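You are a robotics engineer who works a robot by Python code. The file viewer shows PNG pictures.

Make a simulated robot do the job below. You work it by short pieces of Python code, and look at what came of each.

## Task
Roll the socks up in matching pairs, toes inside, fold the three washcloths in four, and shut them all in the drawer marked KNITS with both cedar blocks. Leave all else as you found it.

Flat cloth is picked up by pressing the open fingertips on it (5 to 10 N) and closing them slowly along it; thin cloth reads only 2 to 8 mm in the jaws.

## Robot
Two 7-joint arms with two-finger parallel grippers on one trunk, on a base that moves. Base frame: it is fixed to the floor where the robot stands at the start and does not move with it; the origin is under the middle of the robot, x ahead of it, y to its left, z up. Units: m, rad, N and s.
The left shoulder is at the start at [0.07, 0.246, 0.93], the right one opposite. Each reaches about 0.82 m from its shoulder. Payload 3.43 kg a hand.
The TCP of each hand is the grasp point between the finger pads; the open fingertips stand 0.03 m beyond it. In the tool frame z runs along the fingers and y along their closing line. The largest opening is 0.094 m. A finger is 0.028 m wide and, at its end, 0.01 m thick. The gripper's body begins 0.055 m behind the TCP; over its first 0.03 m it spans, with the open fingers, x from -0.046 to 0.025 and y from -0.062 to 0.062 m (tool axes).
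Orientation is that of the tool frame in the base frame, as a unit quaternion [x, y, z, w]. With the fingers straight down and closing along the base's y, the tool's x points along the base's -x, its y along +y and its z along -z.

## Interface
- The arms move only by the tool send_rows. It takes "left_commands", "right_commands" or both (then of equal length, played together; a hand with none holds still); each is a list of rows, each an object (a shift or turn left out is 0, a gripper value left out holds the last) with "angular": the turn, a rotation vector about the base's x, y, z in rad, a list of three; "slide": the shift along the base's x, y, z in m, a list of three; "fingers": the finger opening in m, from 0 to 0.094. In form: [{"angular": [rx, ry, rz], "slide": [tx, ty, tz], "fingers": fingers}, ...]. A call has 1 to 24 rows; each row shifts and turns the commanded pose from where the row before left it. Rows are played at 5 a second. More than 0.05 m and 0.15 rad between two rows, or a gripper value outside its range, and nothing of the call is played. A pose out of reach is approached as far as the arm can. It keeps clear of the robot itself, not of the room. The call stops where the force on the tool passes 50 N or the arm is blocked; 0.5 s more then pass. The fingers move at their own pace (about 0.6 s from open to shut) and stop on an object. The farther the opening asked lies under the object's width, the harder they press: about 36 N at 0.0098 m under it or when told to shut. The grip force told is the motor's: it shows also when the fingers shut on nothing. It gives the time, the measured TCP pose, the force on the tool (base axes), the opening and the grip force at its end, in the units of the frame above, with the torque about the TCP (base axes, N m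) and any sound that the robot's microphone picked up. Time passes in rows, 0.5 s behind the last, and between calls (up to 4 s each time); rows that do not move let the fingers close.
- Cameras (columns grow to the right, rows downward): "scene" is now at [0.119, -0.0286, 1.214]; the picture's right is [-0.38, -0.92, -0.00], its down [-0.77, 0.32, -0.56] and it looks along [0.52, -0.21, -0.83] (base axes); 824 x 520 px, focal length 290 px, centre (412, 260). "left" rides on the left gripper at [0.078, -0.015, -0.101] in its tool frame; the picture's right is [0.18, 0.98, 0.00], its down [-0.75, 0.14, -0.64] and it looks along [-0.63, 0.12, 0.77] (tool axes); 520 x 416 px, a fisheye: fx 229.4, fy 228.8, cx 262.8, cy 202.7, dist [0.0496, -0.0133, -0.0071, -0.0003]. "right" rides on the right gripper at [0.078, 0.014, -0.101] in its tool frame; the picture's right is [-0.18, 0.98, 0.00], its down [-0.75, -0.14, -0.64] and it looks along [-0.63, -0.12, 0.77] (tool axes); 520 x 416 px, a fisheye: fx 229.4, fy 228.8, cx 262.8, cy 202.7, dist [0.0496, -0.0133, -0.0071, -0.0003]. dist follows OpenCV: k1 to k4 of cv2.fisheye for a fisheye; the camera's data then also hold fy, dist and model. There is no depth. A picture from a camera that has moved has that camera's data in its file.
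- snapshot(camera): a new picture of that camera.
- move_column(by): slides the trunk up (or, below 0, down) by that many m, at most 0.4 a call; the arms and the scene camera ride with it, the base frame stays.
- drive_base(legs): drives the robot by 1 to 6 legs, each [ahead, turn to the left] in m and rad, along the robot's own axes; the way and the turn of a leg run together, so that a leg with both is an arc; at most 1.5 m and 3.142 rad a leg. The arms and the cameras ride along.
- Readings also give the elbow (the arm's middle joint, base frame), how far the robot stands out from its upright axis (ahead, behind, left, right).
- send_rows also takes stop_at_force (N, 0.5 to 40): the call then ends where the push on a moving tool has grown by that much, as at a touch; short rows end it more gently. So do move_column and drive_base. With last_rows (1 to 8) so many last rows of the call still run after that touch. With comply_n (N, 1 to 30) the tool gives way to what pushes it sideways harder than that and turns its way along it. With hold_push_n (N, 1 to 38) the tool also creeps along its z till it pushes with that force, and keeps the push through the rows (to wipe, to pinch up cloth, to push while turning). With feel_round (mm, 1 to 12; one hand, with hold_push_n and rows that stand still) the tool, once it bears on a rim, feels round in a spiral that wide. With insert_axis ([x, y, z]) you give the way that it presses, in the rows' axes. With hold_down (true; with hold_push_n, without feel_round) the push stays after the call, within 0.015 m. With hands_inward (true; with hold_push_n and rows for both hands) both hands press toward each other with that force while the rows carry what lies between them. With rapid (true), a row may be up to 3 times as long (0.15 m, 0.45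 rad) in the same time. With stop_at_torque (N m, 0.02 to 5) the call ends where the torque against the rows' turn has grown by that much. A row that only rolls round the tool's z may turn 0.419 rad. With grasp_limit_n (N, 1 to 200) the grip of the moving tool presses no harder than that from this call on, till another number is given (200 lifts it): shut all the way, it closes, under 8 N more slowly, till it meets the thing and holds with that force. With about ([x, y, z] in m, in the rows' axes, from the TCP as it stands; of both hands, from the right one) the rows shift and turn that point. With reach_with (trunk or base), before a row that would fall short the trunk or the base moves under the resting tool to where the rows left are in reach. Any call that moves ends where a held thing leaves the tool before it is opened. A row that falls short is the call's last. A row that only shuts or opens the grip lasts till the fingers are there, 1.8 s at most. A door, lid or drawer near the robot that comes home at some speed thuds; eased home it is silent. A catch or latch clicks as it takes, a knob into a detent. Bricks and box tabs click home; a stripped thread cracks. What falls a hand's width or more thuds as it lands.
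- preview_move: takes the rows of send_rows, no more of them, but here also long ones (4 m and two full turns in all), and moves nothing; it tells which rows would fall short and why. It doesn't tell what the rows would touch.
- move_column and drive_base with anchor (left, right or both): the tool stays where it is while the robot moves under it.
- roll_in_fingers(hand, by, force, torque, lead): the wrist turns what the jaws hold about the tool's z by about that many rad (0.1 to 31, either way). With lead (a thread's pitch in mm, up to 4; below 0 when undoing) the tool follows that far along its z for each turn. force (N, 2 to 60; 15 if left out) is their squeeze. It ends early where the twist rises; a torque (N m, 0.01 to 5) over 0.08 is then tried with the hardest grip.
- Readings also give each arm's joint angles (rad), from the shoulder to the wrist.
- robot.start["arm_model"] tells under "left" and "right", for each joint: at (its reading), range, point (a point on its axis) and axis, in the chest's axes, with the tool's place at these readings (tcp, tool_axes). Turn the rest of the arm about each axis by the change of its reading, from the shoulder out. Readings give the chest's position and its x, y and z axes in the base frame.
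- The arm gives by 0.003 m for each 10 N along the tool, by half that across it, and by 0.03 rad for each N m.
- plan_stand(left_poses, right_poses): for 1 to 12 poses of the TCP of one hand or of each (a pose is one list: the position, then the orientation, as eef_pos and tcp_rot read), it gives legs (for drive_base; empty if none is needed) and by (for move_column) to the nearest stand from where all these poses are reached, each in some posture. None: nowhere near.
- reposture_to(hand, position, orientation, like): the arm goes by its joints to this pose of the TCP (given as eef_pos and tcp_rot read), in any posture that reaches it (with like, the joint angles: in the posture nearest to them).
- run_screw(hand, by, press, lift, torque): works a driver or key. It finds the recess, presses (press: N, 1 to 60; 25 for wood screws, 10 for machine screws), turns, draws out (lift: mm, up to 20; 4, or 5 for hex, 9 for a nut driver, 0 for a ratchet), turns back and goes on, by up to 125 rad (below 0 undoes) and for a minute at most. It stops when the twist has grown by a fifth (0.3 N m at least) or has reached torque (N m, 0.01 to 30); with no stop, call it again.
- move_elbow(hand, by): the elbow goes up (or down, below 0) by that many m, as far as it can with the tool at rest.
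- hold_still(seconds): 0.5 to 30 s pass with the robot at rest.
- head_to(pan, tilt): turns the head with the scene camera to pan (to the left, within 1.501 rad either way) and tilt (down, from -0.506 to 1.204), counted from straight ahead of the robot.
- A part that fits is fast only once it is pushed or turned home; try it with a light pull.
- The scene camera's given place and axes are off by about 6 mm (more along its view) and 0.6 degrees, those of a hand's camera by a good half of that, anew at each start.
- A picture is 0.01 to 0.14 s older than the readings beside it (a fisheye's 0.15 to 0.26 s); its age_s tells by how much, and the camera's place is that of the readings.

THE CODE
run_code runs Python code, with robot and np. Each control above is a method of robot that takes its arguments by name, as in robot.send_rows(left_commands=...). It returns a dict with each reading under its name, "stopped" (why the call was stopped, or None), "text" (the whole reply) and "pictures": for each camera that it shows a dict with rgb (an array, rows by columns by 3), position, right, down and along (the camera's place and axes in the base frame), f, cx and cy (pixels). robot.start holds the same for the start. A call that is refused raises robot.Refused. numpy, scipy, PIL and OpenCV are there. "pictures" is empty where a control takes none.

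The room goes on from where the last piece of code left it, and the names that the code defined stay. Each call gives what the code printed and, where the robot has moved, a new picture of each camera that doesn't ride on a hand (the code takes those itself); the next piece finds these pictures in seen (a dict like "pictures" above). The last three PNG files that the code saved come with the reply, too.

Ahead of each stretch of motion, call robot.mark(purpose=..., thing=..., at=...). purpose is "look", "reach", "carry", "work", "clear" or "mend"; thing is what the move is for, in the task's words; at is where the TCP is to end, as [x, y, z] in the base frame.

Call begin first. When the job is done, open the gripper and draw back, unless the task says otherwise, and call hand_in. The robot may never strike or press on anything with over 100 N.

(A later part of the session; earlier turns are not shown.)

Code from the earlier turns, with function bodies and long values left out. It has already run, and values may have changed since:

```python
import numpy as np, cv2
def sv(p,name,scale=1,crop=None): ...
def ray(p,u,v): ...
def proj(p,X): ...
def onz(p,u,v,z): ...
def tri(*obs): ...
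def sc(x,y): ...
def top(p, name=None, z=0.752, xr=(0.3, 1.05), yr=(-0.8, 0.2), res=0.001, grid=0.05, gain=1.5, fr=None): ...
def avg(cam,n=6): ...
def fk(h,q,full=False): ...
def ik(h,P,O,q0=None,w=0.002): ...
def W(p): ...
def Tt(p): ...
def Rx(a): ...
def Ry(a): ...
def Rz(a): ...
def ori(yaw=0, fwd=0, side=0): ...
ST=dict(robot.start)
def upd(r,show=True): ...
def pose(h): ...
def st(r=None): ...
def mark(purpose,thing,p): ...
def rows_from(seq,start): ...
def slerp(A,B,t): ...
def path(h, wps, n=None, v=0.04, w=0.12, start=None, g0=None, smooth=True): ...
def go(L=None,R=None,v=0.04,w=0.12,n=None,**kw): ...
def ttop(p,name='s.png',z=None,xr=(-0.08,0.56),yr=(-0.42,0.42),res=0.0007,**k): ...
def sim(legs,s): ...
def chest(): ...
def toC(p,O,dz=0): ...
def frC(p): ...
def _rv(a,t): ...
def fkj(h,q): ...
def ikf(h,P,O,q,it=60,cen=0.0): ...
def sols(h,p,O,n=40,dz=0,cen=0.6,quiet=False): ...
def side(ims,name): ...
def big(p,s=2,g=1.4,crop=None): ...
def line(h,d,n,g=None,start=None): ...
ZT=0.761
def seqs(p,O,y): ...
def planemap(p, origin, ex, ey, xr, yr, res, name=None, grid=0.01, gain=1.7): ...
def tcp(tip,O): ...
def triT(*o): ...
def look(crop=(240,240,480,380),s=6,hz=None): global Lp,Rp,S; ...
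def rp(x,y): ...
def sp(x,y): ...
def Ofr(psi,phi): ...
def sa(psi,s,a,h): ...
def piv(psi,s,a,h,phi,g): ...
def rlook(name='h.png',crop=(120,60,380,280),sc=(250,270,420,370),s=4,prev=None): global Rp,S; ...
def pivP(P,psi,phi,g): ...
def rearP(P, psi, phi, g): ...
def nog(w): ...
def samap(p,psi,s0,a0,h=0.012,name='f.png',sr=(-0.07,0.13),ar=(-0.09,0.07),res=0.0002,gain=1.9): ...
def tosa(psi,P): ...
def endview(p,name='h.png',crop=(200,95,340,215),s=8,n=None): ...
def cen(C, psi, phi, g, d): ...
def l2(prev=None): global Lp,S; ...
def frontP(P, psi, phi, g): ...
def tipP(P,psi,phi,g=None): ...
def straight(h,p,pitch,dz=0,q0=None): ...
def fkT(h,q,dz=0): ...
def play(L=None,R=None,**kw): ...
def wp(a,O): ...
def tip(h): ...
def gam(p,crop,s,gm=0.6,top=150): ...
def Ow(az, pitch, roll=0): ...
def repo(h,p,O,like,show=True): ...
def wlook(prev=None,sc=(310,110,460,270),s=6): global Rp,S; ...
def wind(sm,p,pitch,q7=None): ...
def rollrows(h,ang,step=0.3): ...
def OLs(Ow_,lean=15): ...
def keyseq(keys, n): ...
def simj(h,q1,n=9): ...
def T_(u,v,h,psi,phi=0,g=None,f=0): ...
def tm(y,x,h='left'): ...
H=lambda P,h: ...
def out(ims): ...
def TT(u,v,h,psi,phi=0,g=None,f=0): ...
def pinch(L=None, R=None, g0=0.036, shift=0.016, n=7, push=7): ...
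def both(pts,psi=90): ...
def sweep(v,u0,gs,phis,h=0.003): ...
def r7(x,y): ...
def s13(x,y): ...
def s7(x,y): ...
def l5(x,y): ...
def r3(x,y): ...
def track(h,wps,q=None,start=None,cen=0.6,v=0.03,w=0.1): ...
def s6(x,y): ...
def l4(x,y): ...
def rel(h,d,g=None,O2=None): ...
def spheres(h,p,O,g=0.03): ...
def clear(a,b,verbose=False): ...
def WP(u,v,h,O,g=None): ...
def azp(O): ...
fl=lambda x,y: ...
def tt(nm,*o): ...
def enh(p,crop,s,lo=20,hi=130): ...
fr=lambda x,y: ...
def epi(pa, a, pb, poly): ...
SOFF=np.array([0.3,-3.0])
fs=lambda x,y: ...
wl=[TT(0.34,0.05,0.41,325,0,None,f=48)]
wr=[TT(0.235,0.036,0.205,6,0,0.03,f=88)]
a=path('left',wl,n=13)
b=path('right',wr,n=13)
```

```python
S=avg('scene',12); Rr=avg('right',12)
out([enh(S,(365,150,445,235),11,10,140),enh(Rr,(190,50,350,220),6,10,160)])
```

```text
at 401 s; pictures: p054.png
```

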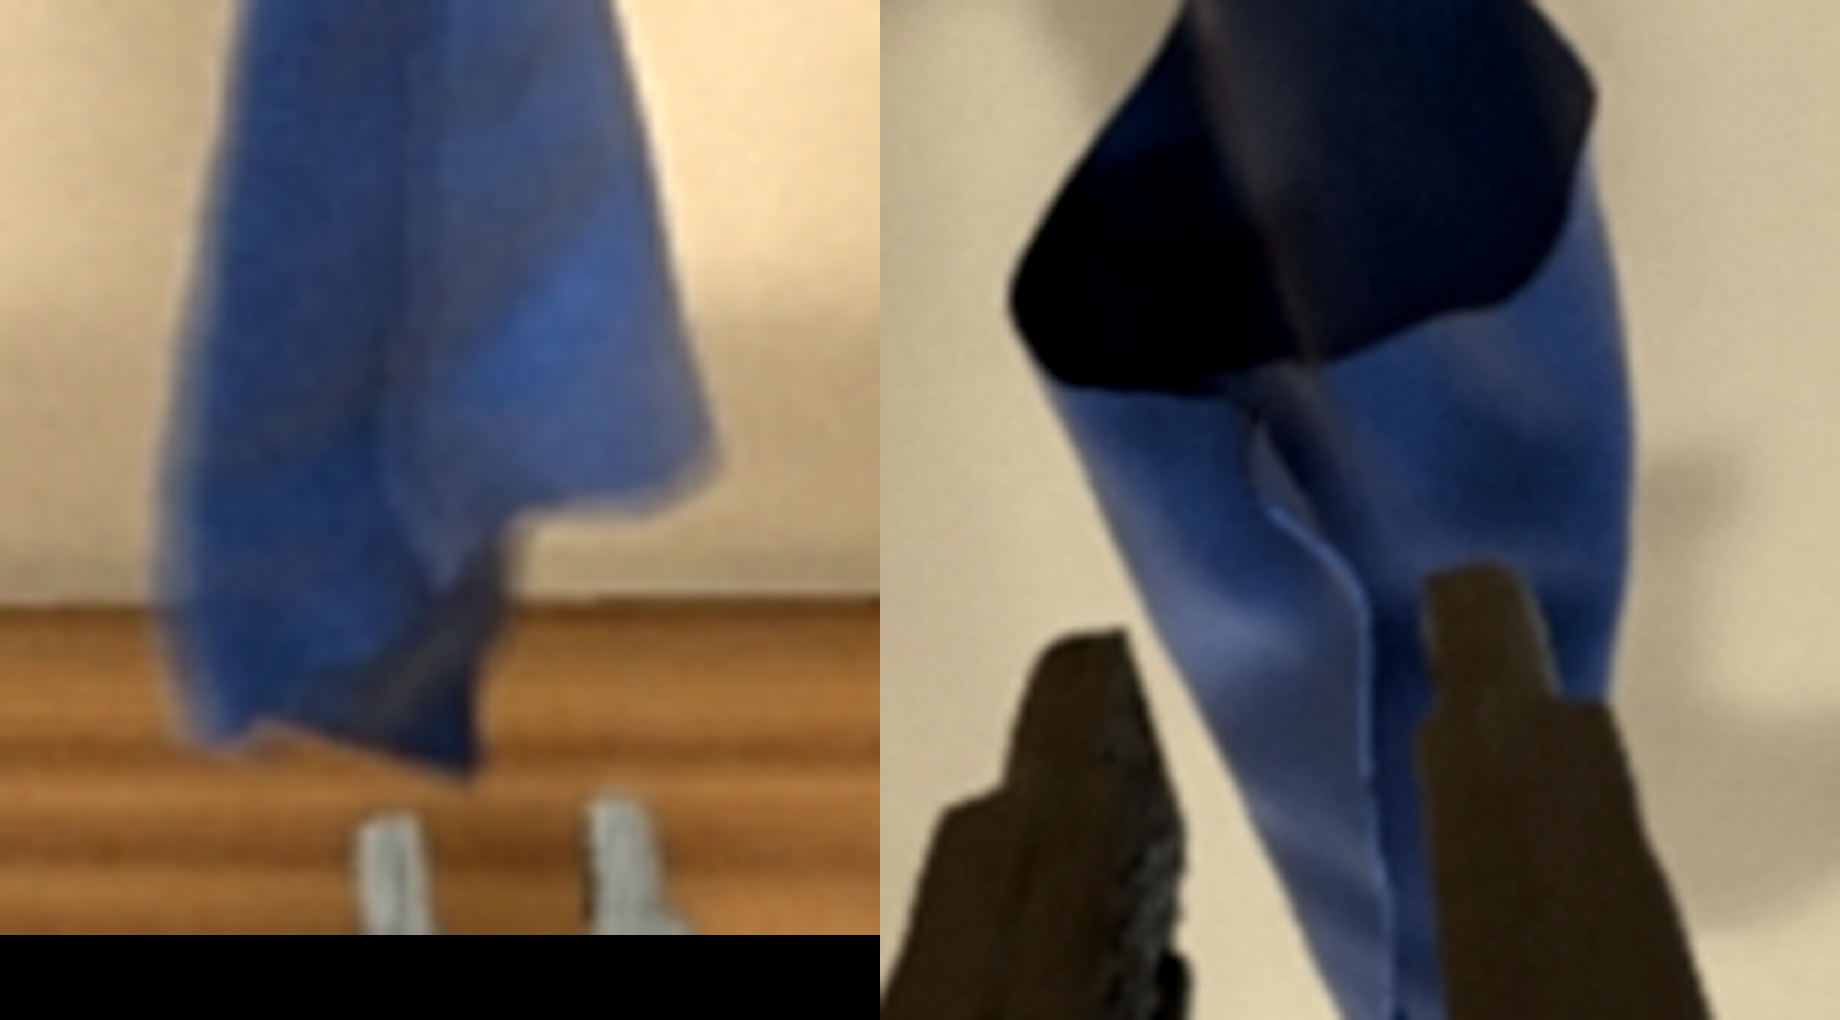

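```python
S=avg('scene',12); Rr=avg('right',12)
out([enh(S,(380,170,430,230),16,10,130),enh(Rr,(230,95,290,175),12,5,120)])
print(Tt(ST['right_elbow']),Tt(ST['left_elbow']))
```

```text
[-0.169432   -0.23099144  0.839     ] [-0.06879991  0.32294554  1.392     ]
at 401 s; pictures: p055.png
```

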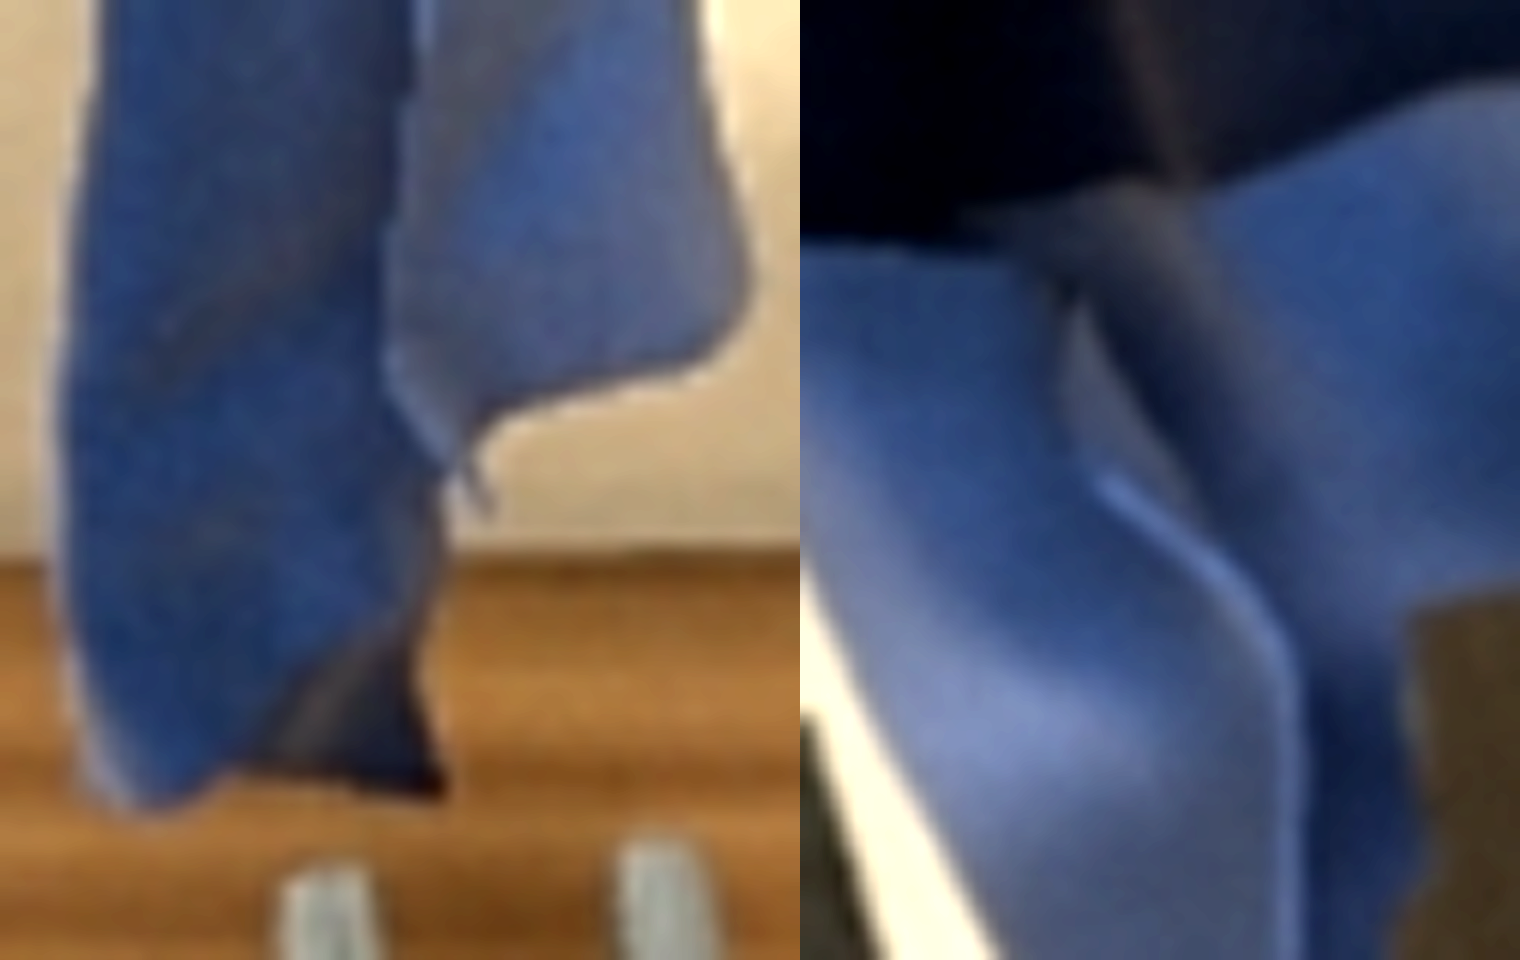

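```python
fs=lambda x,y:(380+x/16-.5+SOFF[0],170+y/16-.5+SOFF[1]); fr=lambda x,y:(230+(x-800)/12-.5,95+y/12-.5)
pR,OR=pose('right'); tR=tip('right'); pL,OL=pose('left'); G=tip('left')-0.019*OL[:,2]-0.008*OL[:,0]
def tt(nm,*o,h='right'):
    X,e=triT(*o); print(nm,X,e,'dist %.3f'%np.linalg.norm(X-G),'tool',(pose(h)[1].T@(X-tip(h))).round(3)); return X
J=tt('J',(Rr,*fr(1100,480)),(S,*fs(492,515)))
tt('bend',(Rr,*fr(1285,660)),(S,*fs(388,370)))
tt('low kink',(Rr,*fr(1030,265)),(S,*fs(495,415)))
tt('low kink2',(Rr,*fr(1060,400)),(S,*fs(475,450)))
tt('Klow',(Rr,*fr(1200,195)),(S,*fs(400,600)))
im=enh(S,(380,170,430,230),16,10,130).copy()
for sy in (-1,1):
  for sx in (-1,1):
    for th in (0,0.008):
        uv=proj(S,W(tR+OR@[sx*0.012,sy*(0.0148+th),0]))-SOFF; cv2.circle(im,tuple(int(t) for t in (uv+.5-[380,170])*16),3,(255,0,0),-1)
ir=enh(Rr,(200,110,330,200),8,5,160).copy()
for sy in (-1,1):
  for sx in (-1,1):
        uv=proj(Rr,W(tR+OR@[sx*0.012,sy*(0.0148),0])); cv2.circle(ir,tuple(int(t) for t in (uv+.5-[200,110])*8),3,(255,0,0),-1)
out([im,ir])
```

```text
J [0.303  0.036  0.9678] [0.0005, 0.0005] dist 0.225 tool [-0.004 -0.007  0.068]
bend [0.3083 0.0484 0.9884] [0.0014, 0.0014] dist 0.203 tool [-0.025  0.005  0.074]
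low kink [0.3318 0.0347 0.9576] [0.0015, 0.0015] dist 0.234 tool [ 0.005 -0.011  0.097]
low kink2 [0.3172 0.0362 0.9654] [0.0027, 0.0027] dist 0.226 tool [-0.002 -0.008  0.082]
Klow [0.3067 0.0482 0.9481] [0.0009, 0.0009] dist 0.244 tool [0.016 0.005 0.074]
at 401 s; pictures: p056.png
```

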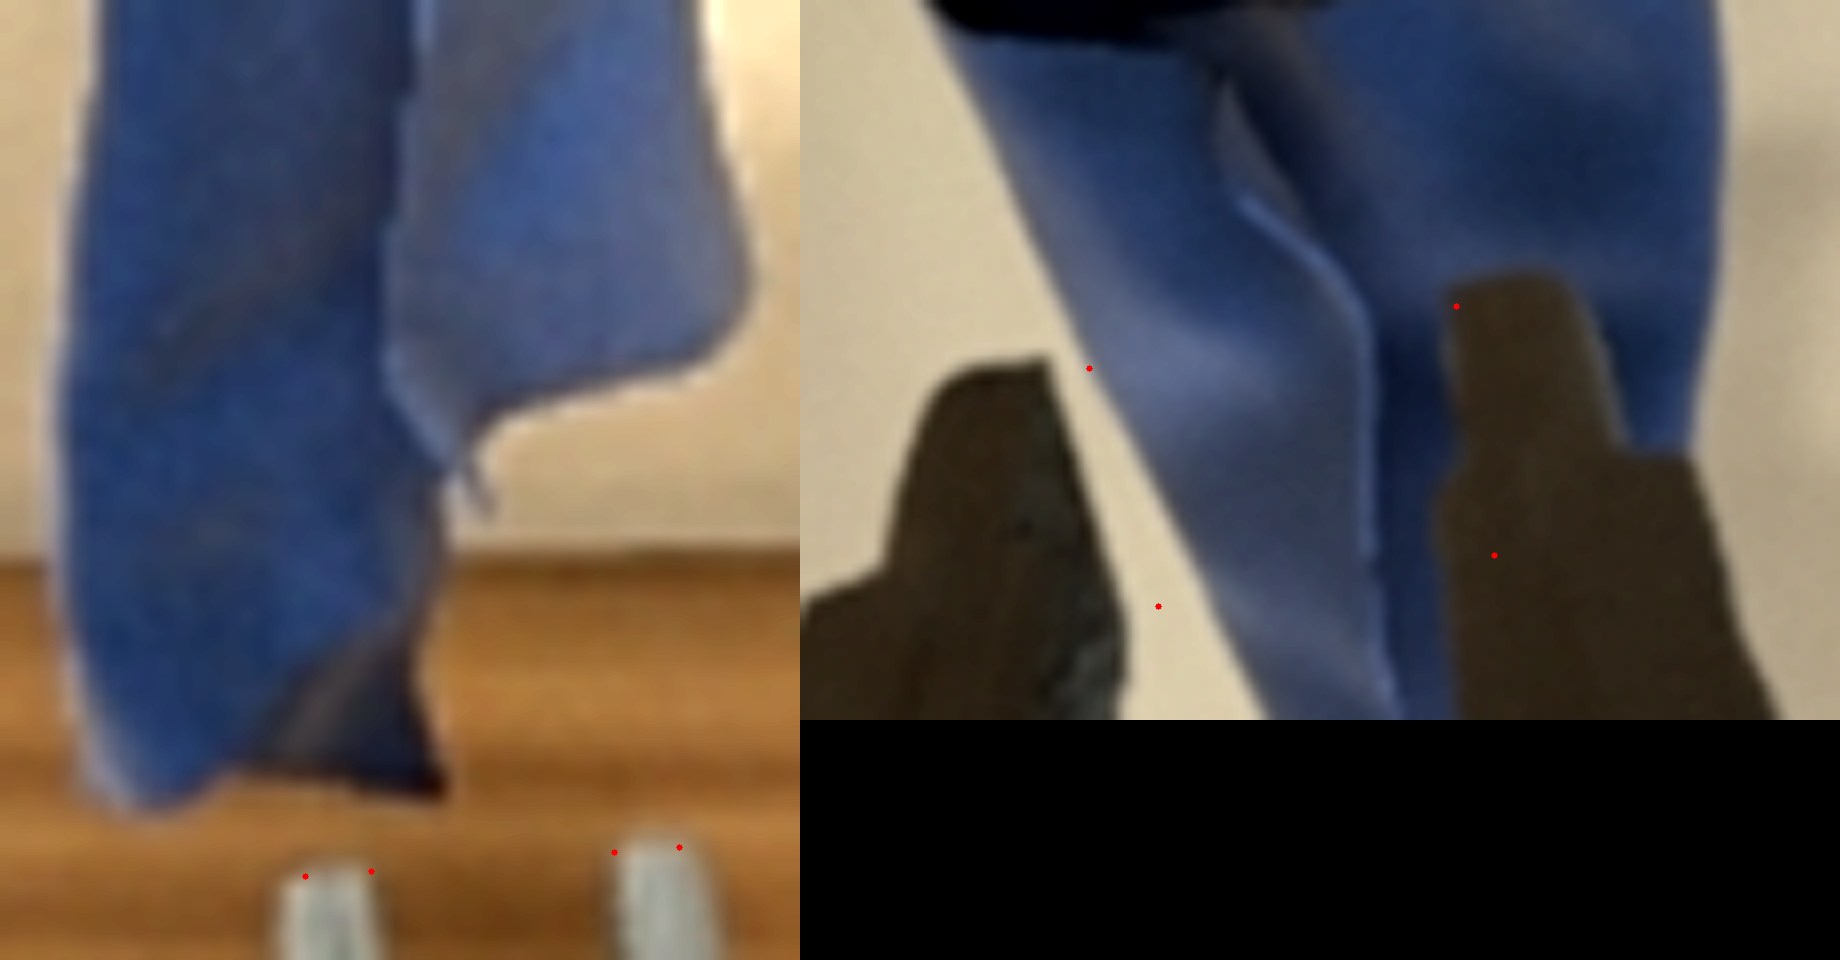

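```python
O2=ori(16,88,0)@Rz(-15)
Jt=J+OR[:,1]*0.002
tgt=Jt+O2@[-0.008,0.001,0.018]
wr=[(tcp(tgt-0.03*O2[:,2],O2),O2,0.024),(tcp(tgt,O2),O2,0.022)]
b=path('right',wr,v=0.018,w=0.1); print(len(b)); play(R=b,preview=True)
mark('reach','blue washcloth: second corner',b[-1][0])
play(R=b)
S=avg('scene',6); Rr=avg('right',6)
out([enh(S,(380,170,430,230),16,10,140),enh(Rr,(200,110,330,220),8,5,140)])
```

```text
6
every row is in reach
["right joints allow a turn about the tool's z of: [6.109, -1.92]"]
  L [0.3221 0.0631 1.1915] z [ 0.61 -0.42 -0.67] y [0.57 0.82 0.  ] gap 0.002 gF 35.7 F [0.0, 1.1, 0.8] q [2.81 0.2  0.56 1.7  2.66 0.5  3.02]
  R [0.2906 0.0378 0.9757] z [ 0.96  0.28 -0.03] y [-0.28  0.93 -0.26] gap 0.0235 gF 0.1 F [-0.3, 0.9, -0.5] q [ 0.55  0.43  2.1   2.02 -0.89  1.12 -2.54]
at 404 s; pictures: scene, p057.png
```

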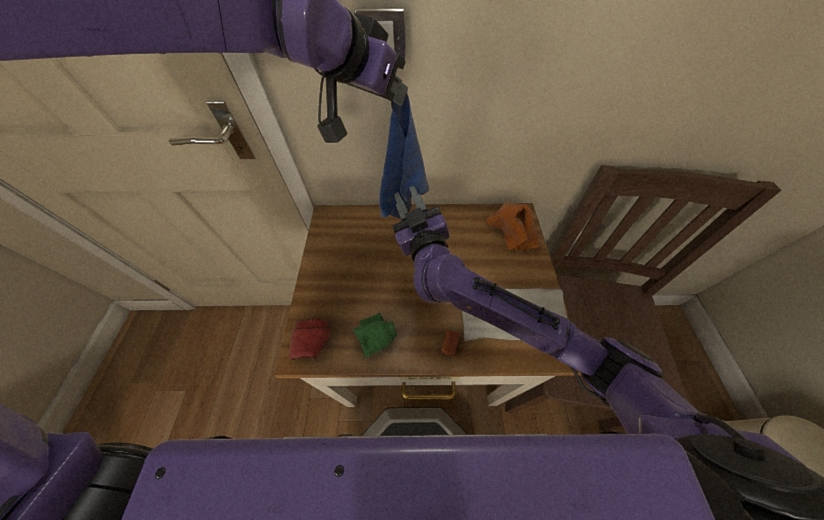

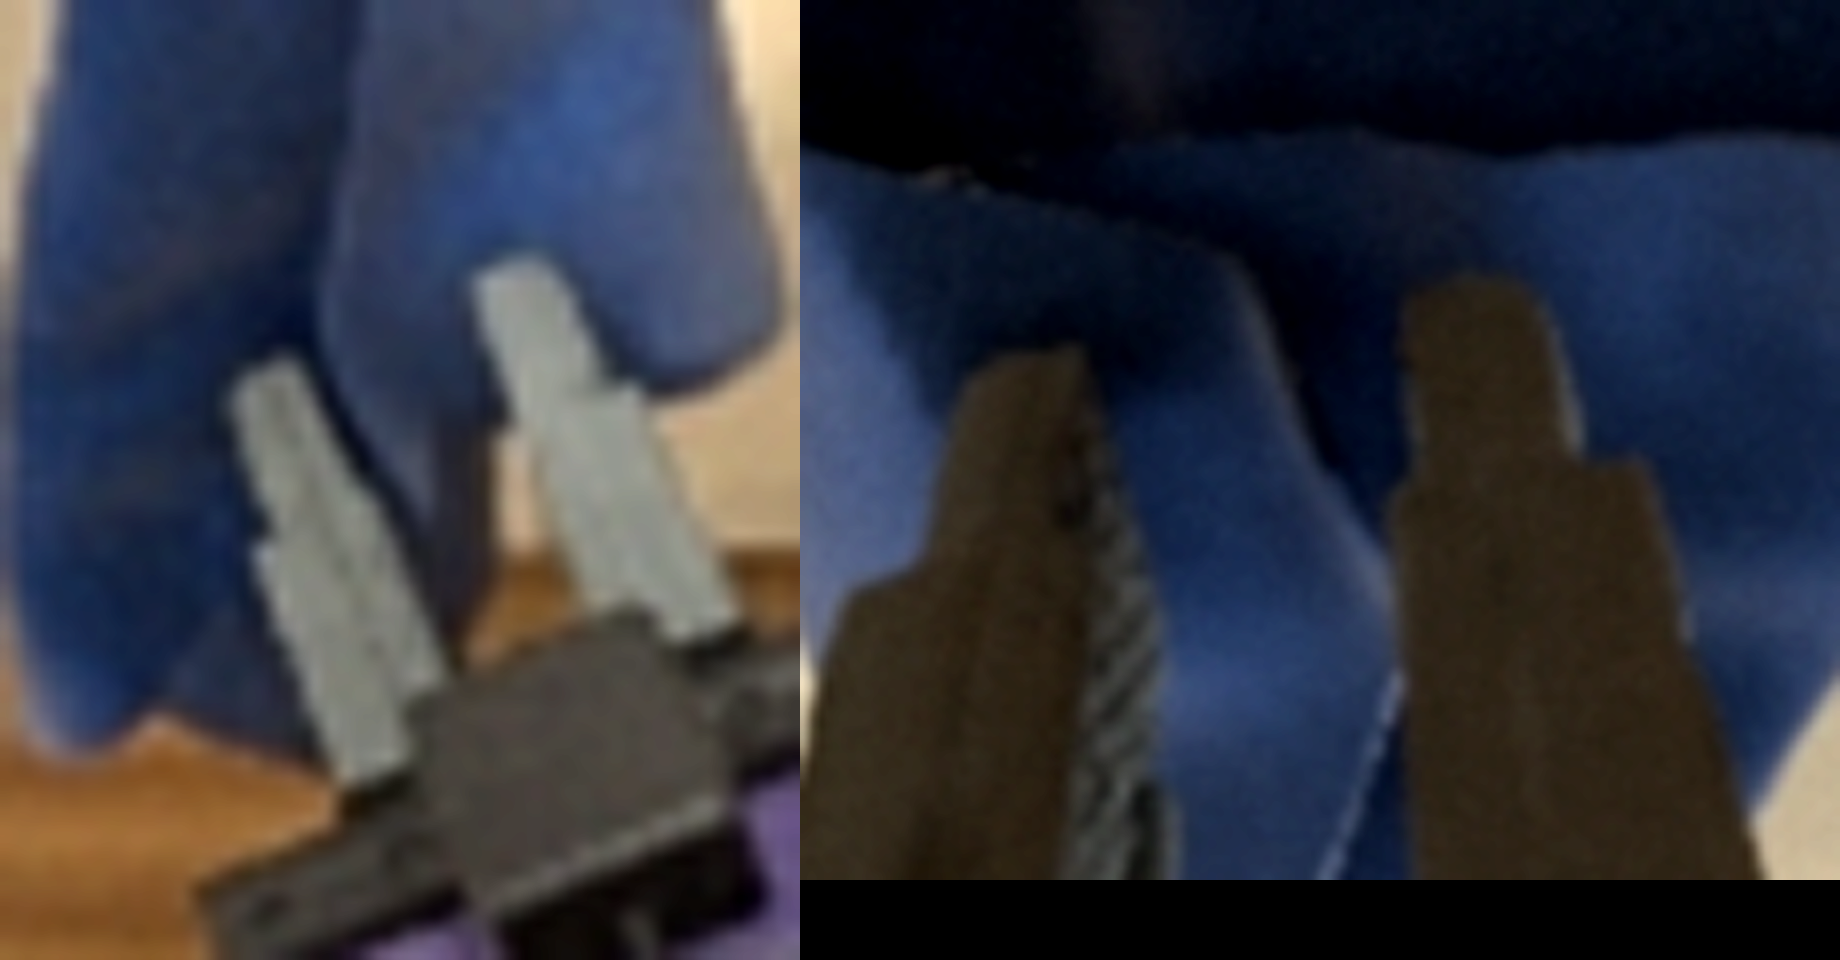

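```python
fr=lambda x,y:(200+(x-800)/8-.5,110+y/8-.5)
tt('J',(Rr,*fr(1335,480)),(S,*fs(425,530)))
p,O=pose('right'); play(R=[(p,O,0.0)])
CL=np.array([-0.008,0,-0.0185]); CR=np.array([0.008,0,-0.018])
def cw(h,u,v,hh,O,g=None):
    c=CL if h=='left' else CR
    return (tcp(np.array([u,v,ZT+hh])-O@c,O),O,g)
def corner(h): return tip(h)+pose(h)[1]@(CL if h=='left' else CR)
wl=[cw('left',0.29,0.14,0.41,ori(295,50)),cw('left',0.19,0.277,0.305,ori(270,55))]
wr=[cw('right',0.26,0.0,0.30,ori(68,92)),cw('right',0.19,0.042,0.30,ori(90,0))]
b=path('right',wr,w=0.125); a=path('left',wl,n=len(b)); print(len(a),len(b)); r=clear(a,b,True); play(L=a,R=b,preview=True)
Rr=avg('right',4); out([enh(Rr,(200,110,330,220),8,5,140)])
```

```text
J [0.3021 0.0442 0.9665] [0.0011, 0.0011] dist 0.226 tool [ 0.008  0.005 -0.017]
["right joints allow a turn about the tool's z of: [6.109, -1.92]"]
  L [0.3221 0.0633 1.1915] z [ 0.61 -0.43 -0.67] y [0.57 0.82 0.  ] gap 0.002 gF 36.6 F [-0.1, 1.2, 1.0] q [2.81 0.2  0.56 1.7  2.66 0.5  3.02]
  R [0.2907 0.0376 0.9758] z [ 0.96  0.28 -0.03] y [-0.28  0.93 -0.26] gap 0.0017 gF 35.7 F [-0.4, 0.8, -0.2] q [ 0.55  0.43  2.1   2.02 -0.88  1.12 -2.54]
22 22
[[0.162 0.198 0.    0.411 0.11  0.353]
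 [0.155 0.186 0.    0.409 0.122 0.349]
 [0.144 0.176 0.    0.407 0.134 0.345]
 [0.135 0.166 0.    0.404 0.146 0.341]
 [0.126 0.159 0.    0.402 0.157 0.337]
 [0.12  0.154 0.    0.399 0.168 0.333]
 [0.117 0.151 0.    0.397 0.178 0.332]
 [0.117 0.151 0.    0.394 0.188 0.332]
 [0.121 0.154 0.    0.392 0.201 0.331]
 [0.125 0.158 0.    0.389 0.215 0.331]
 [0.127 0.16  0.    0.382 0.231 0.327]
 [0.129 0.162 0.    0.371 0.247 0.321]
 [0.132 0.165 0.    0.361 0.264 0.315]
 [0.137 0.168 0.    0.35  0.281 0.309]
 [0.142 0.173 0.    0.339 0.299 0.303]
 [0.148 0.179 0.    0.329 0.316 0.297]
 [0.155 0.186 0.    0.318 0.333 0.291]
 [0.163 0.193 0.    0.307 0.348 0.285]
 [0.172 0.201 0.    0.297 0.351 0.278]
 [0.181 0.21  0.    0.286 0.353 0.272]
 [0.183 0.22  0.    0.275 0.354 0.266]
 [0.184 0.225 0.    0.27  0.354 0.263]]
min gap 0.117  ik err 0.0002  low L 0.270 R 0.110  umax 0.353 [1.81 1.45 1.45 1.9  2.08 1.51 1.48] [ 2.17  0.25  1.29  1.6  -0.45 -1.76  0.2 ]
every row is in reach
at 405 s; pictures: scene, p058.png
```

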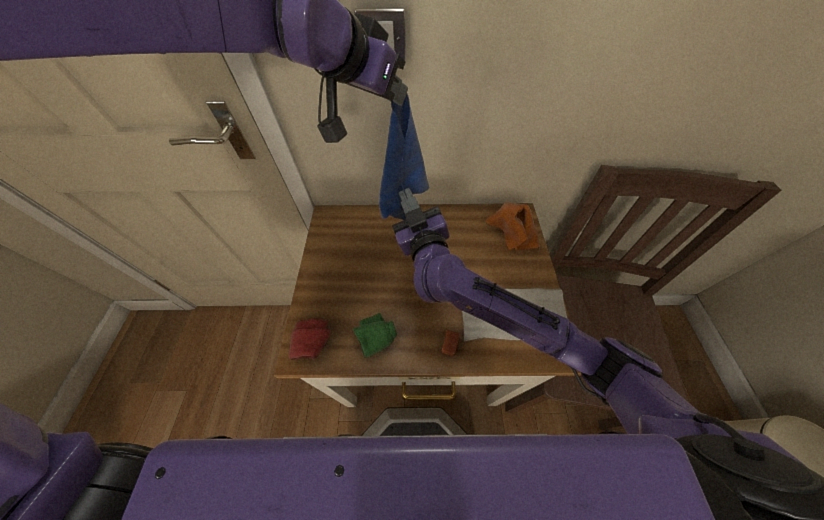

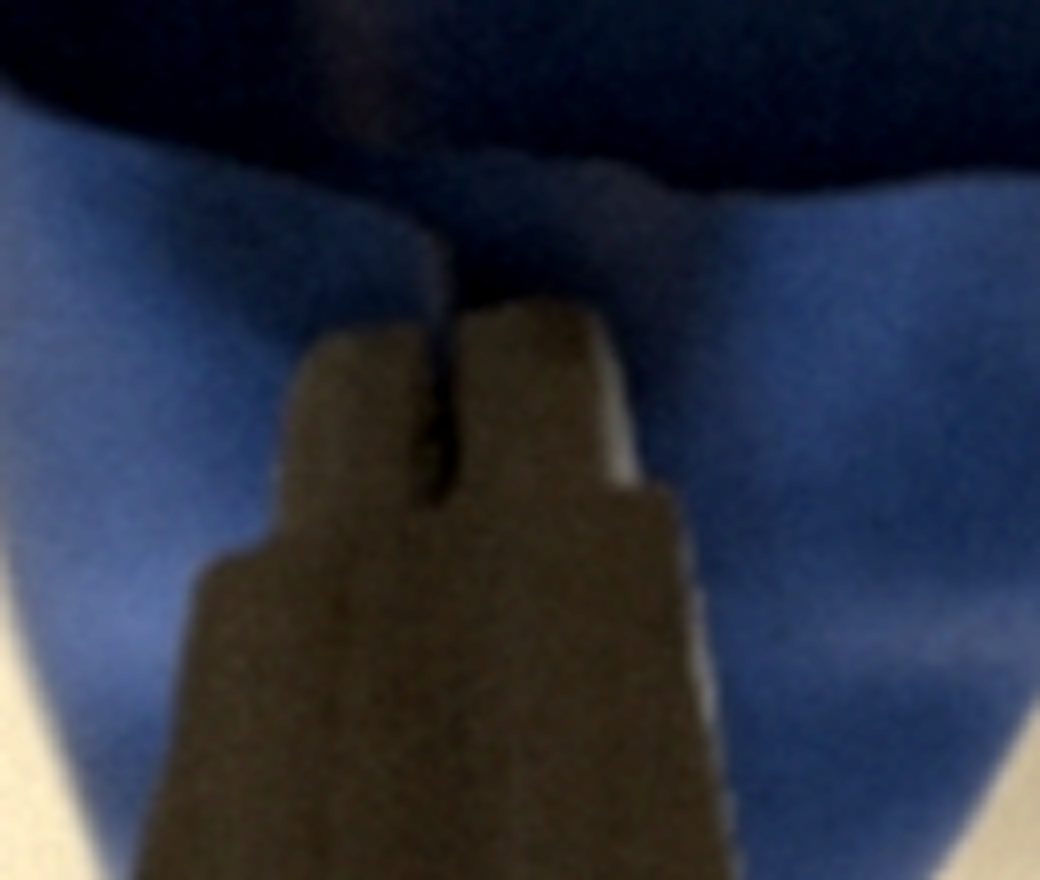

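```python
wl=[cw('left',0.29,0.14,0.41,ori(295,50)),cw('left',0.19,0.272,0.305,ori(270,55))]
wr=[cw('right',0.26,0.0,0.30,ori(68,92)),cw('right',0.19,0.046,0.30,ori(90,0))]
b=path('right',wr,w=0.125); a=path('left',wl,n=len(b))
mark('work','blue washcloth: spread it',b[-1][0])
play(L=a,R=b)
```

```text
["left joints allow a turn about the tool's z of: [4.363, -1.92]", "right joints allow a turn about the tool's z of: [0.524, -4.014]"]
  L [0.1885 0.2855 1.0664] z [-0.   -0.82 -0.58] y [ 1. -0. -0.] gap 0.002 gF 36.5 F [-0.4, 0.1, -0.3] q [2.52 1.39 0.68 1.91 2.23 1.42 1.44]
  R [0.189  0.0546 1.0726] z [ 0. -0. -1.] y [-1. -0. -0.] gap 0.0017 gF 36.0 F [-0.1, 1.5, -0.3] q [ 2.75 -0.18  0.62  1.59  0.28 -1.33 -0.52]
at 410 s; pictures: scene
```

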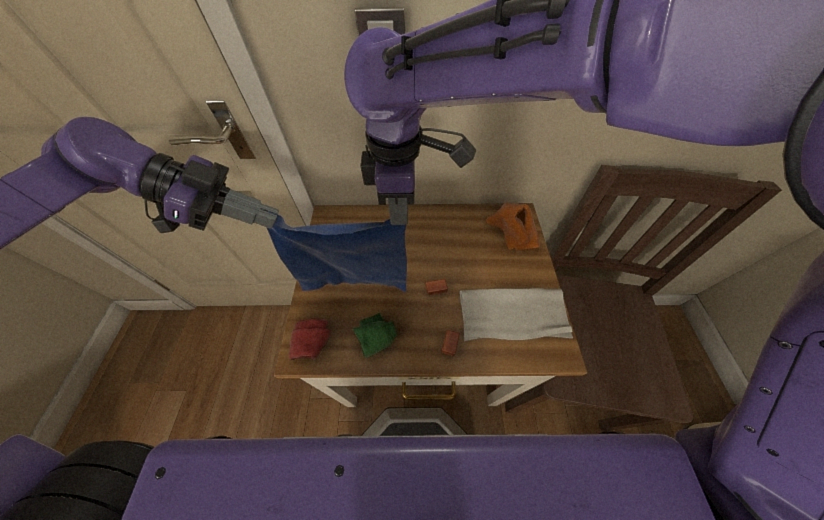

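```python
S=avg('scene',6); Lc=avg('left',3); Rr=avg('right',3)
cl,cr=corner('left'),corner('right'); print(cl,cr,np.linalg.norm(cl-cr))
out([gam(S,(220,110,460,330),4,0.75,200),gam(Rr,(100,0,420,300),2.8,0.7,180)])
```

```text
[0.18848602 0.27152292 1.06632175] [0.18905031 0.04656644 1.06060213] 0.22502988666442234
at 412 s; pictures: p059.png
```

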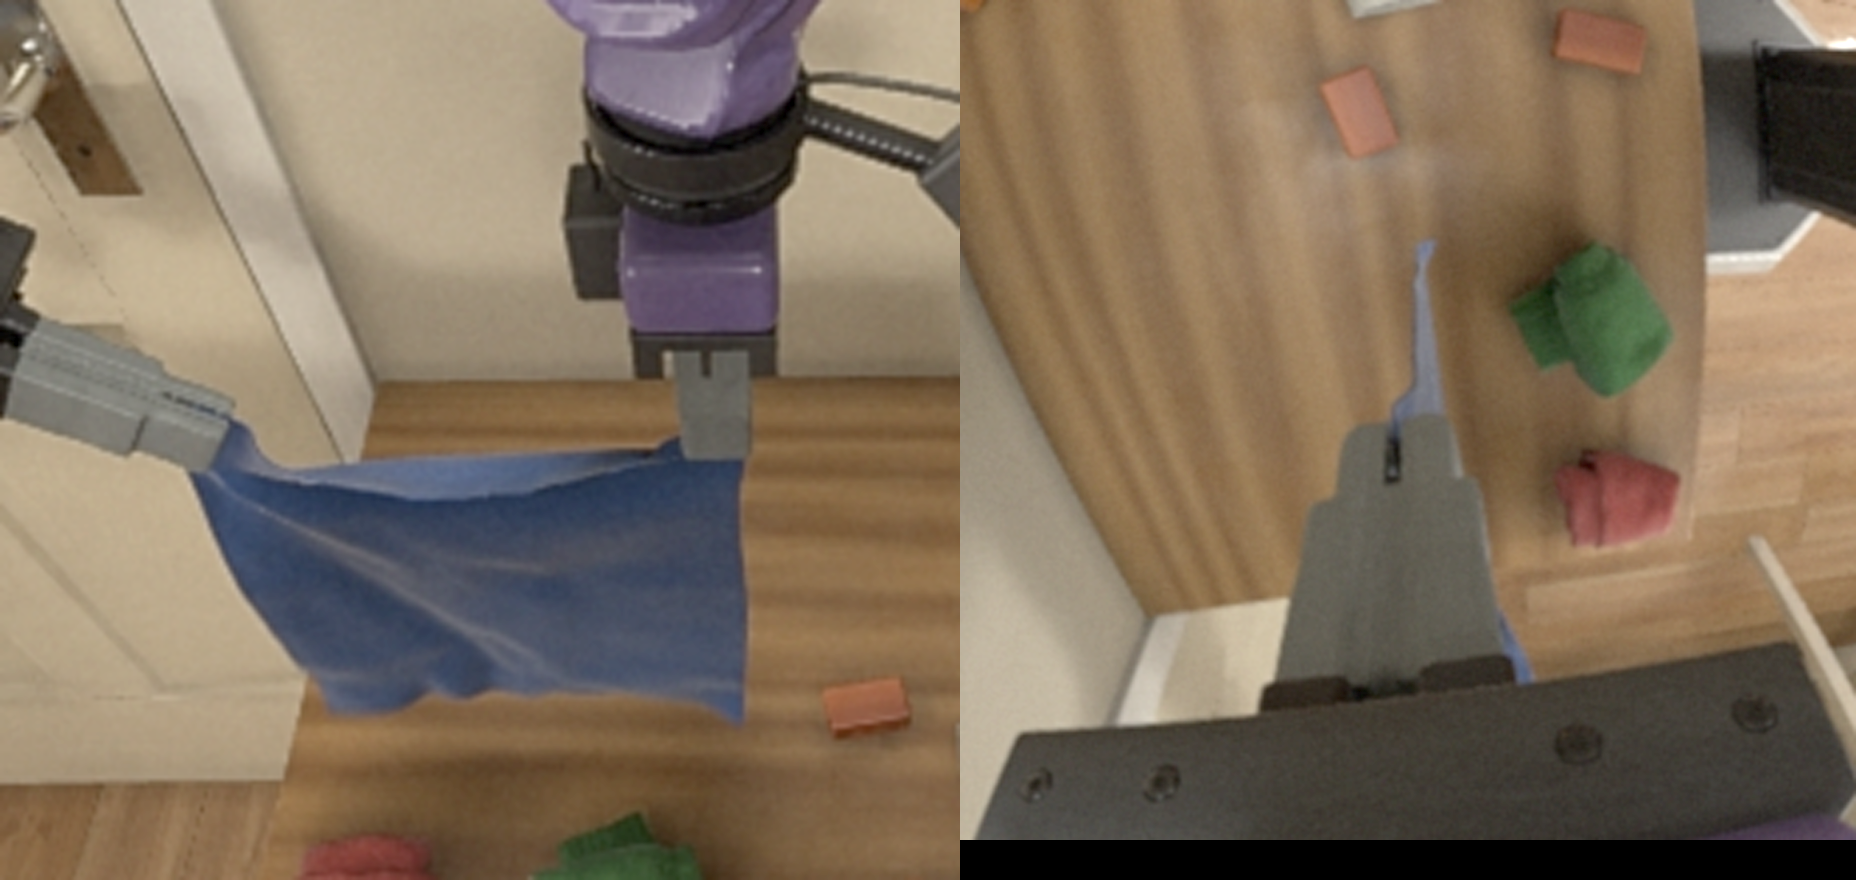

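```python
fs=lambda x,y:(220+x/4-.5+SOFF[0],110+y/4-.5+SOFF[1]); fr=lambda x,y:(100+(x-960)/2.8-.5,y/2.8-.5)
X,e=triT((S,*fs(741,722)),(Rr,*fr(1433,241))); print(X,e,X-cr)
def onu(p,uv,u):
    o,d=ray(p,*uv); o2=Tt(o); d2=Tt(o+d)-o2; return o2+d2*(u-o2[0])/d2[0]
for u in (0.175,0.185,0.195): print(onu(S,fs(328,710),u).round(3),onu(S,fs(741,722),u).round(3),onu(S,fs(560,695),u).round(3))
def zof(h,u,v,hh,O): return cw(h,u,v,hh,O)
OLa=ori(270,66); 
wl=[cw('left',0.165,0.279,0.278,OLa),cw('left',0.215,0.279,0.232,OLa),cw('left',0.305,0.279,0.139,OLa)]
wr=[cw('right',0.165,0.041,0.275,ori(90)),cw('right',0.215,0.041,0.229,ori(90)),cw('right',0.305,0.041,0.136,ori(90))]
a=path('left',wl,n=14,w=1); b=path('right',wr,n=14); clear(a,b); play(L=a,R=b,preview=True)
```

```text
[0.1801 0.0501 0.8031] [0.0, 0.0] [-0.00895031  0.00353356 -0.25750213]
[0.175 0.284 0.828] [0.175 0.05  0.813] [0.175 0.15  0.846]
[0.185 0.292 0.809] [0.185 0.05  0.793] [0.185 0.153 0.827]
[0.195 0.3   0.791] [0.195 0.051 0.774] [0.195 0.157 0.809]
min gap 0.177  ik err 0.0000  low L 0.075 R 0.190  umax 0.378 [1.14 1.   1.78 1.21 2.16 1.52 0.99] [ 1.73  0.09  1.24  1.14 -0.81 -1.61 -0.1 ]
every row is in reach
at 412 s; pictures: scene
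```

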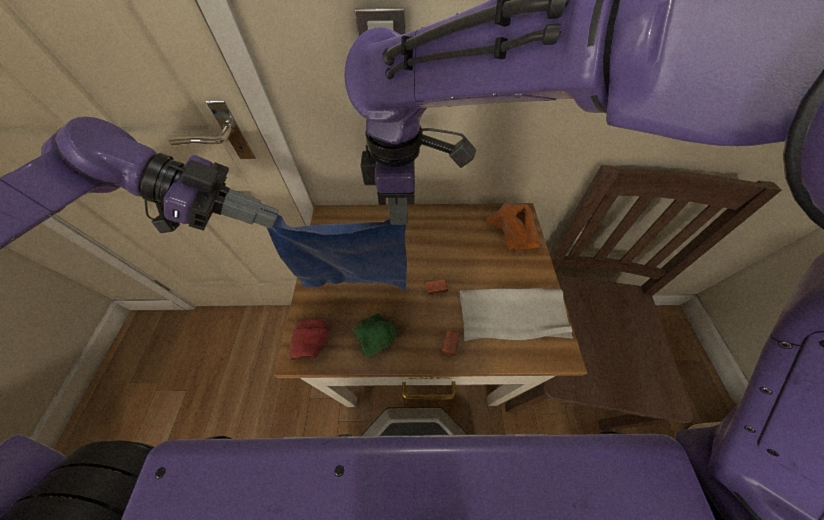

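```python
wl=[cw('left',0.163,0.280,0.278,OLa),cw('left',0.208,0.282,0.240,OLa),cw('left',0.30,0.282,0.143,OLa)]
wr=[cw('right',0.163,0.041,0.274,ori(90)),cw('right',0.208,0.040,0.236,ori(90)),cw('right',0.30,0.040,0.139,ori(90))]
a=path('left',wl,n=16,w=1); b=path('right',wr,n=16)
mark('work','blue washcloth: fold in half',b[-1][0])
play(L=a,R=b)
S=avg('scene',6); Rr=avg('right',3)
out([ttop(S,None,xr=(0.0,0.5),yr=(-0.1,0.4),res=0.0006),gam(Rr,(100,0,460,300),2.8,0.7,180)])
```

```text
["left joints allow a turn about the tool's z of: [4.014, -2.269]", "right joints allow a turn about the tool's z of: [0.698, -2.967]"]
  L [0.3015 0.2939 0.9008] z [-0.   -0.91 -0.4 ] y [ 1. -0. -0.] gap 0.002 gF 36.2 F [0.4, -2.1, -1.0] q [1.6  0.98 1.07 1.24 2.61 1.44 0.82]
  R [0.3011 0.0482 0.9117] z [ 0.    0.01 -1.  ] y [-1. -0. -0.] gap 0.0017 gF 36.2 F [-0.9, 3.5, -0.3] q [ 2.14 -0.24  0.51  1.18 -0.04 -1.18 -0.58]
at 417 s; pictures: scene, p060.png
```

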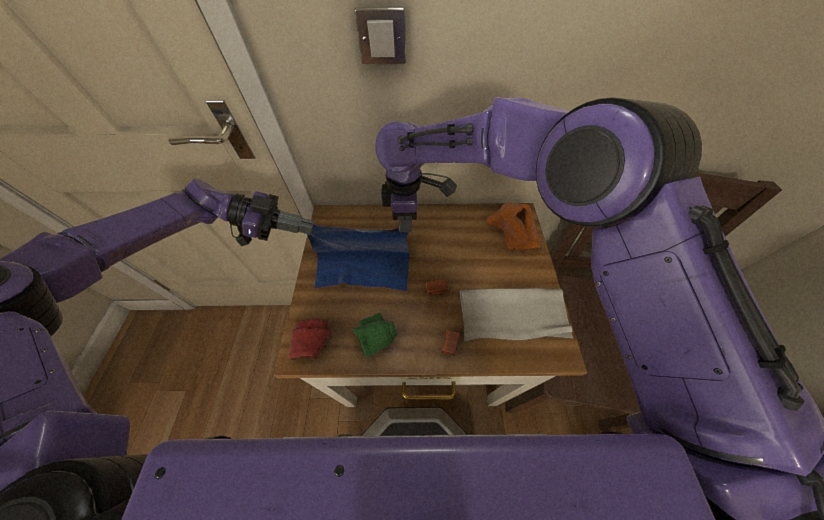

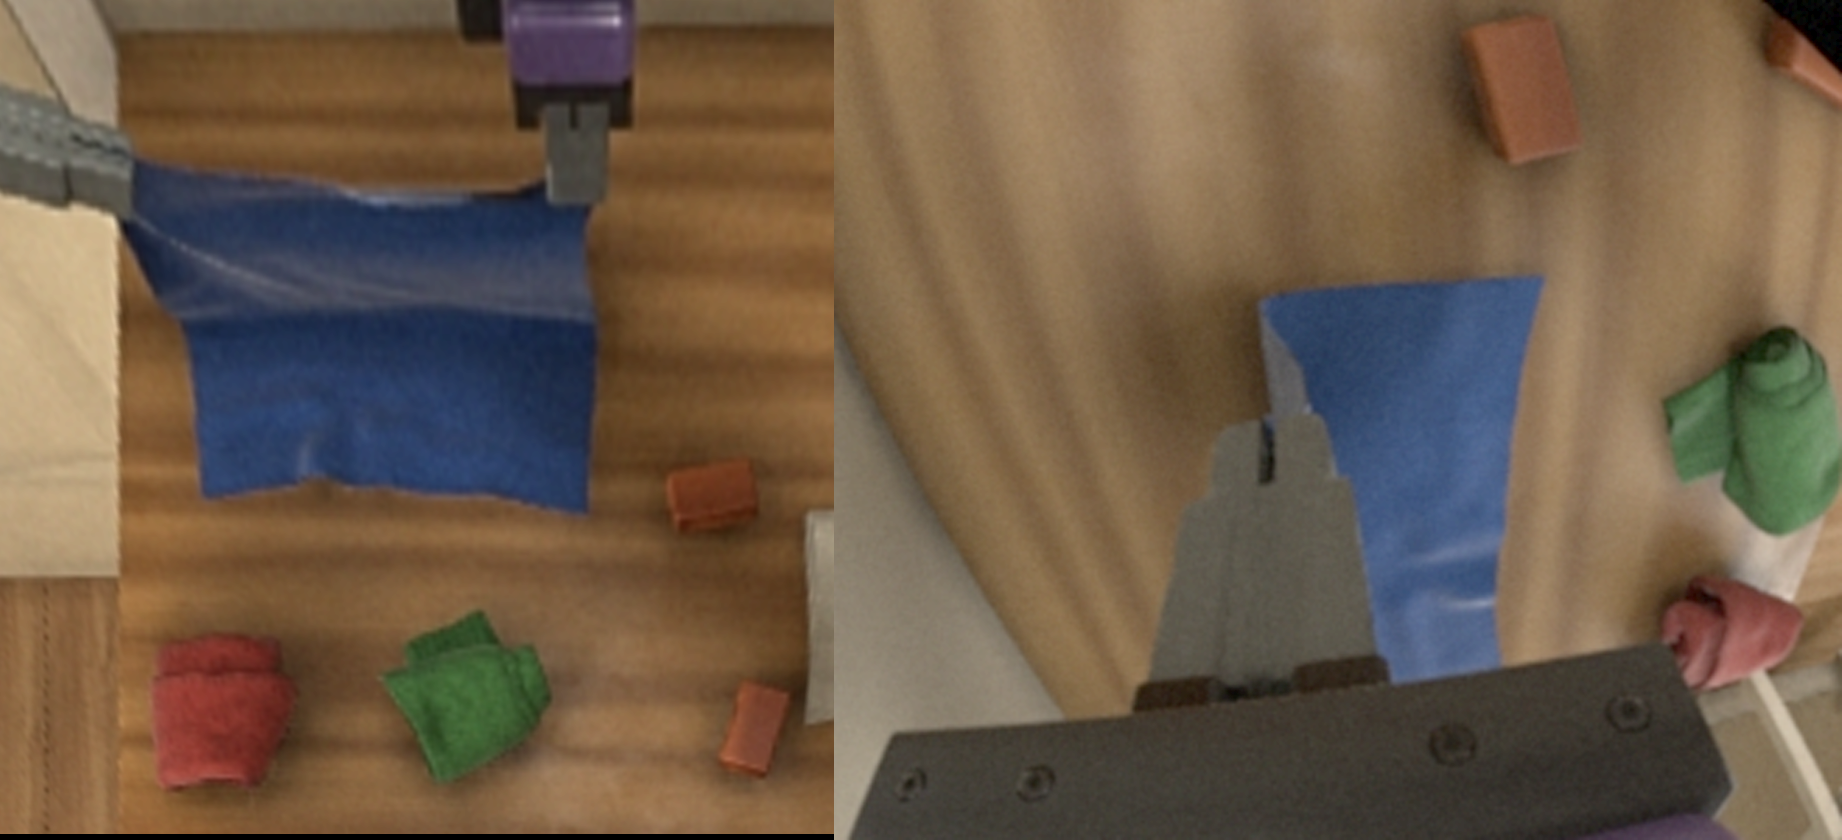

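```python
fr=lambda x,y:(100+(x-834)/2.8-.5,y/2.8-.5)
print('R corner',Tt(onz(Rr,*fr(1543,277),ZT+0.002)),'fold',Tt(onz(Rr,*fr(1260,298),ZT+0.008)))
def sc(u,v,z=0.002):  # correct a point read from the raw scene map
    uv=proj(S,W([u,v,ZT]))+SOFF; return Tt(onz(S,*uv,ZT+z)).round(4)
print(sc(0.5-513*0.0006,0.4-587*0.0006),sc(0.5-498*0.0006,0.4-203*0.0006))
OLb=ori(180,0,45); ORb=ori(90,0,-40)
from scipy.spatial.transform import Slerp
def mix(A,B,t): return slerp(A,B,t)
def layB(ul,ur):
    ks=[(0.305,0.125,0.12),(0.275,0.10,0.4),(0.24,0.062,0.75),(None,0.027,1.0)]
    wl=[cw('left',(u+ul-0.205 if u else ul+0.004),0.281-0.001*t,hh+0.002*(1-t),mix(OLa,OLb,t)) for u,hh,t in ks]
    wr=[cw('right',(u+ur-0.2 if u else ur+0.008),0.042+0.004*t,hh,mix(ori(90),ORb,t)) for u,hh,t in ks]
    return wl,wr
wl,wr=layB(0.207,0.198)
a=[];b=[];sl=pose('left');sr=pose('right')
for x,y,n in zip(wl,wr,(3,4,5,5)):
    for i in range(1,n+1):
        t=i/n; a.append((sl[0]+(x[0]-sl[0])*t,slerp(sl[1],x[1],t),None)); b.append((sr[0]+(y[0]-sr[0])*t,slerp(sr[1],y[1],t),None))
    sl=x;sr=y
r=clear(a,b,True); play(L=a,R=b,preview=True)
for (p,O,_),(p2,O2,_) in zip(a,b): print(round(np.linalg.norm(p+0.03*O[:,2]+O@CL-p2-0.03*O2[:,2]-O2@CR),4),end=' ')
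```

```text
R corner [0.19883869 0.04644579 0.763     ] fold [0.31098269 0.03804878 0.769     ]
[0.1995 0.0471 0.763 ] [0.2086 0.2782 0.763 ]
[[0.187 0.227 0.    0.074 0.187 0.378]
 [0.187 0.227 0.    0.07  0.181 0.38 ]
 [0.186 0.226 0.    0.067 0.176 0.383]
 [0.185 0.226 0.    0.065 0.167 0.376]
 [0.184 0.226 0.    0.064 0.159 0.368]
 [0.183 0.225 0.    0.064 0.15  0.36 ]
 [0.182 0.225 0.    0.065 0.141 0.356]
 [0.181 0.225 0.    0.065 0.13  0.358]
 [0.18  0.224 0.    0.066 0.119 0.36 ]
 [0.179 0.224 0.    0.068 0.108 0.36 ]
 [0.178 0.223 0.    0.067 0.097 0.36 ]
 [0.177 0.223 0.    0.06  0.086 0.358]
 [0.176 0.222 0.    0.053 0.076 0.354]
 [0.175 0.222 0.    0.047 0.067 0.35 ]
 [0.175 0.221 0.    0.041 0.057 0.345]
 [0.174 0.221 0.    0.035 0.047 0.339]
 [0.173 0.22  0.    0.029 0.037 0.333]]
min gap 0.173  ik err 0.0000  low L 0.029 R 0.037  umax 0.383 [ 1.12  1.19  1.57  1.63  1.94  1.11 -0.27] [ 1.59  0.15  1.01  1.88 -2.01 -1.53  0.94]
every row is in reach
0.2394 0.2389 0.2384 0.238 0.2376 0.2373 0.237 0.2366 0.2362 0.2358 0.2355 0.2353 0.235 0.2348 0.2345 0.2343 0.2341
at 417 s; pictures: scene
```

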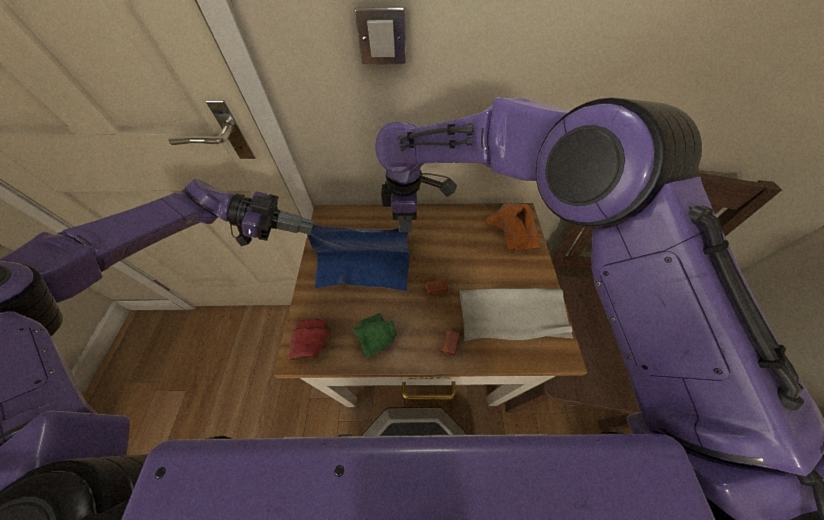

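```python
mark('work','blue washcloth: fold in half',b[-1][0])
play(L=a,R=b)
S=avg('scene',6); Rr=avg('right',4); Lc=avg('left',4)
print(corner('left'),corner('right'))
out([ttop(S,None,xr=(0.05,0.45),yr=(-0.05,0.38),res=0.0006),gam(Rr,(120,60,400,280),2.2,0.7,180),gam(Lc,(120,60,400,280),2.2,0.7,180)])
```

```text
["left joints allow a turn about the tool's z of: [2.618, -3.665]", "right joints allow a turn about the tool's z of: [2.967, -2.269]"]
  L [0.2184 0.29   0.7965] z [ 0.   -0.71 -0.7 ] y [-0.   -0.7   0.71] gap 0.002 gF 35.7 F [-0.3, -0.6, -0.3] q [ 1.48  1.17  1.12  1.63  2.2   1.   -0.37]
  R [0.198  0.0538 0.7967] z [ 0.64 -0.   -0.77] y [-0.77 -0.   -0.64] gap 0.0017 gF 36.2 F [-0.5, 1.7, 0.6] q [ 1.85 -0.06  0.79  1.88 -1.93 -1.27  1.08]
[0.21042653 0.28173098 0.78843323] [0.20569039 0.04577662 0.787502  ]
at 421 s; pictures: scene, p061.png
```

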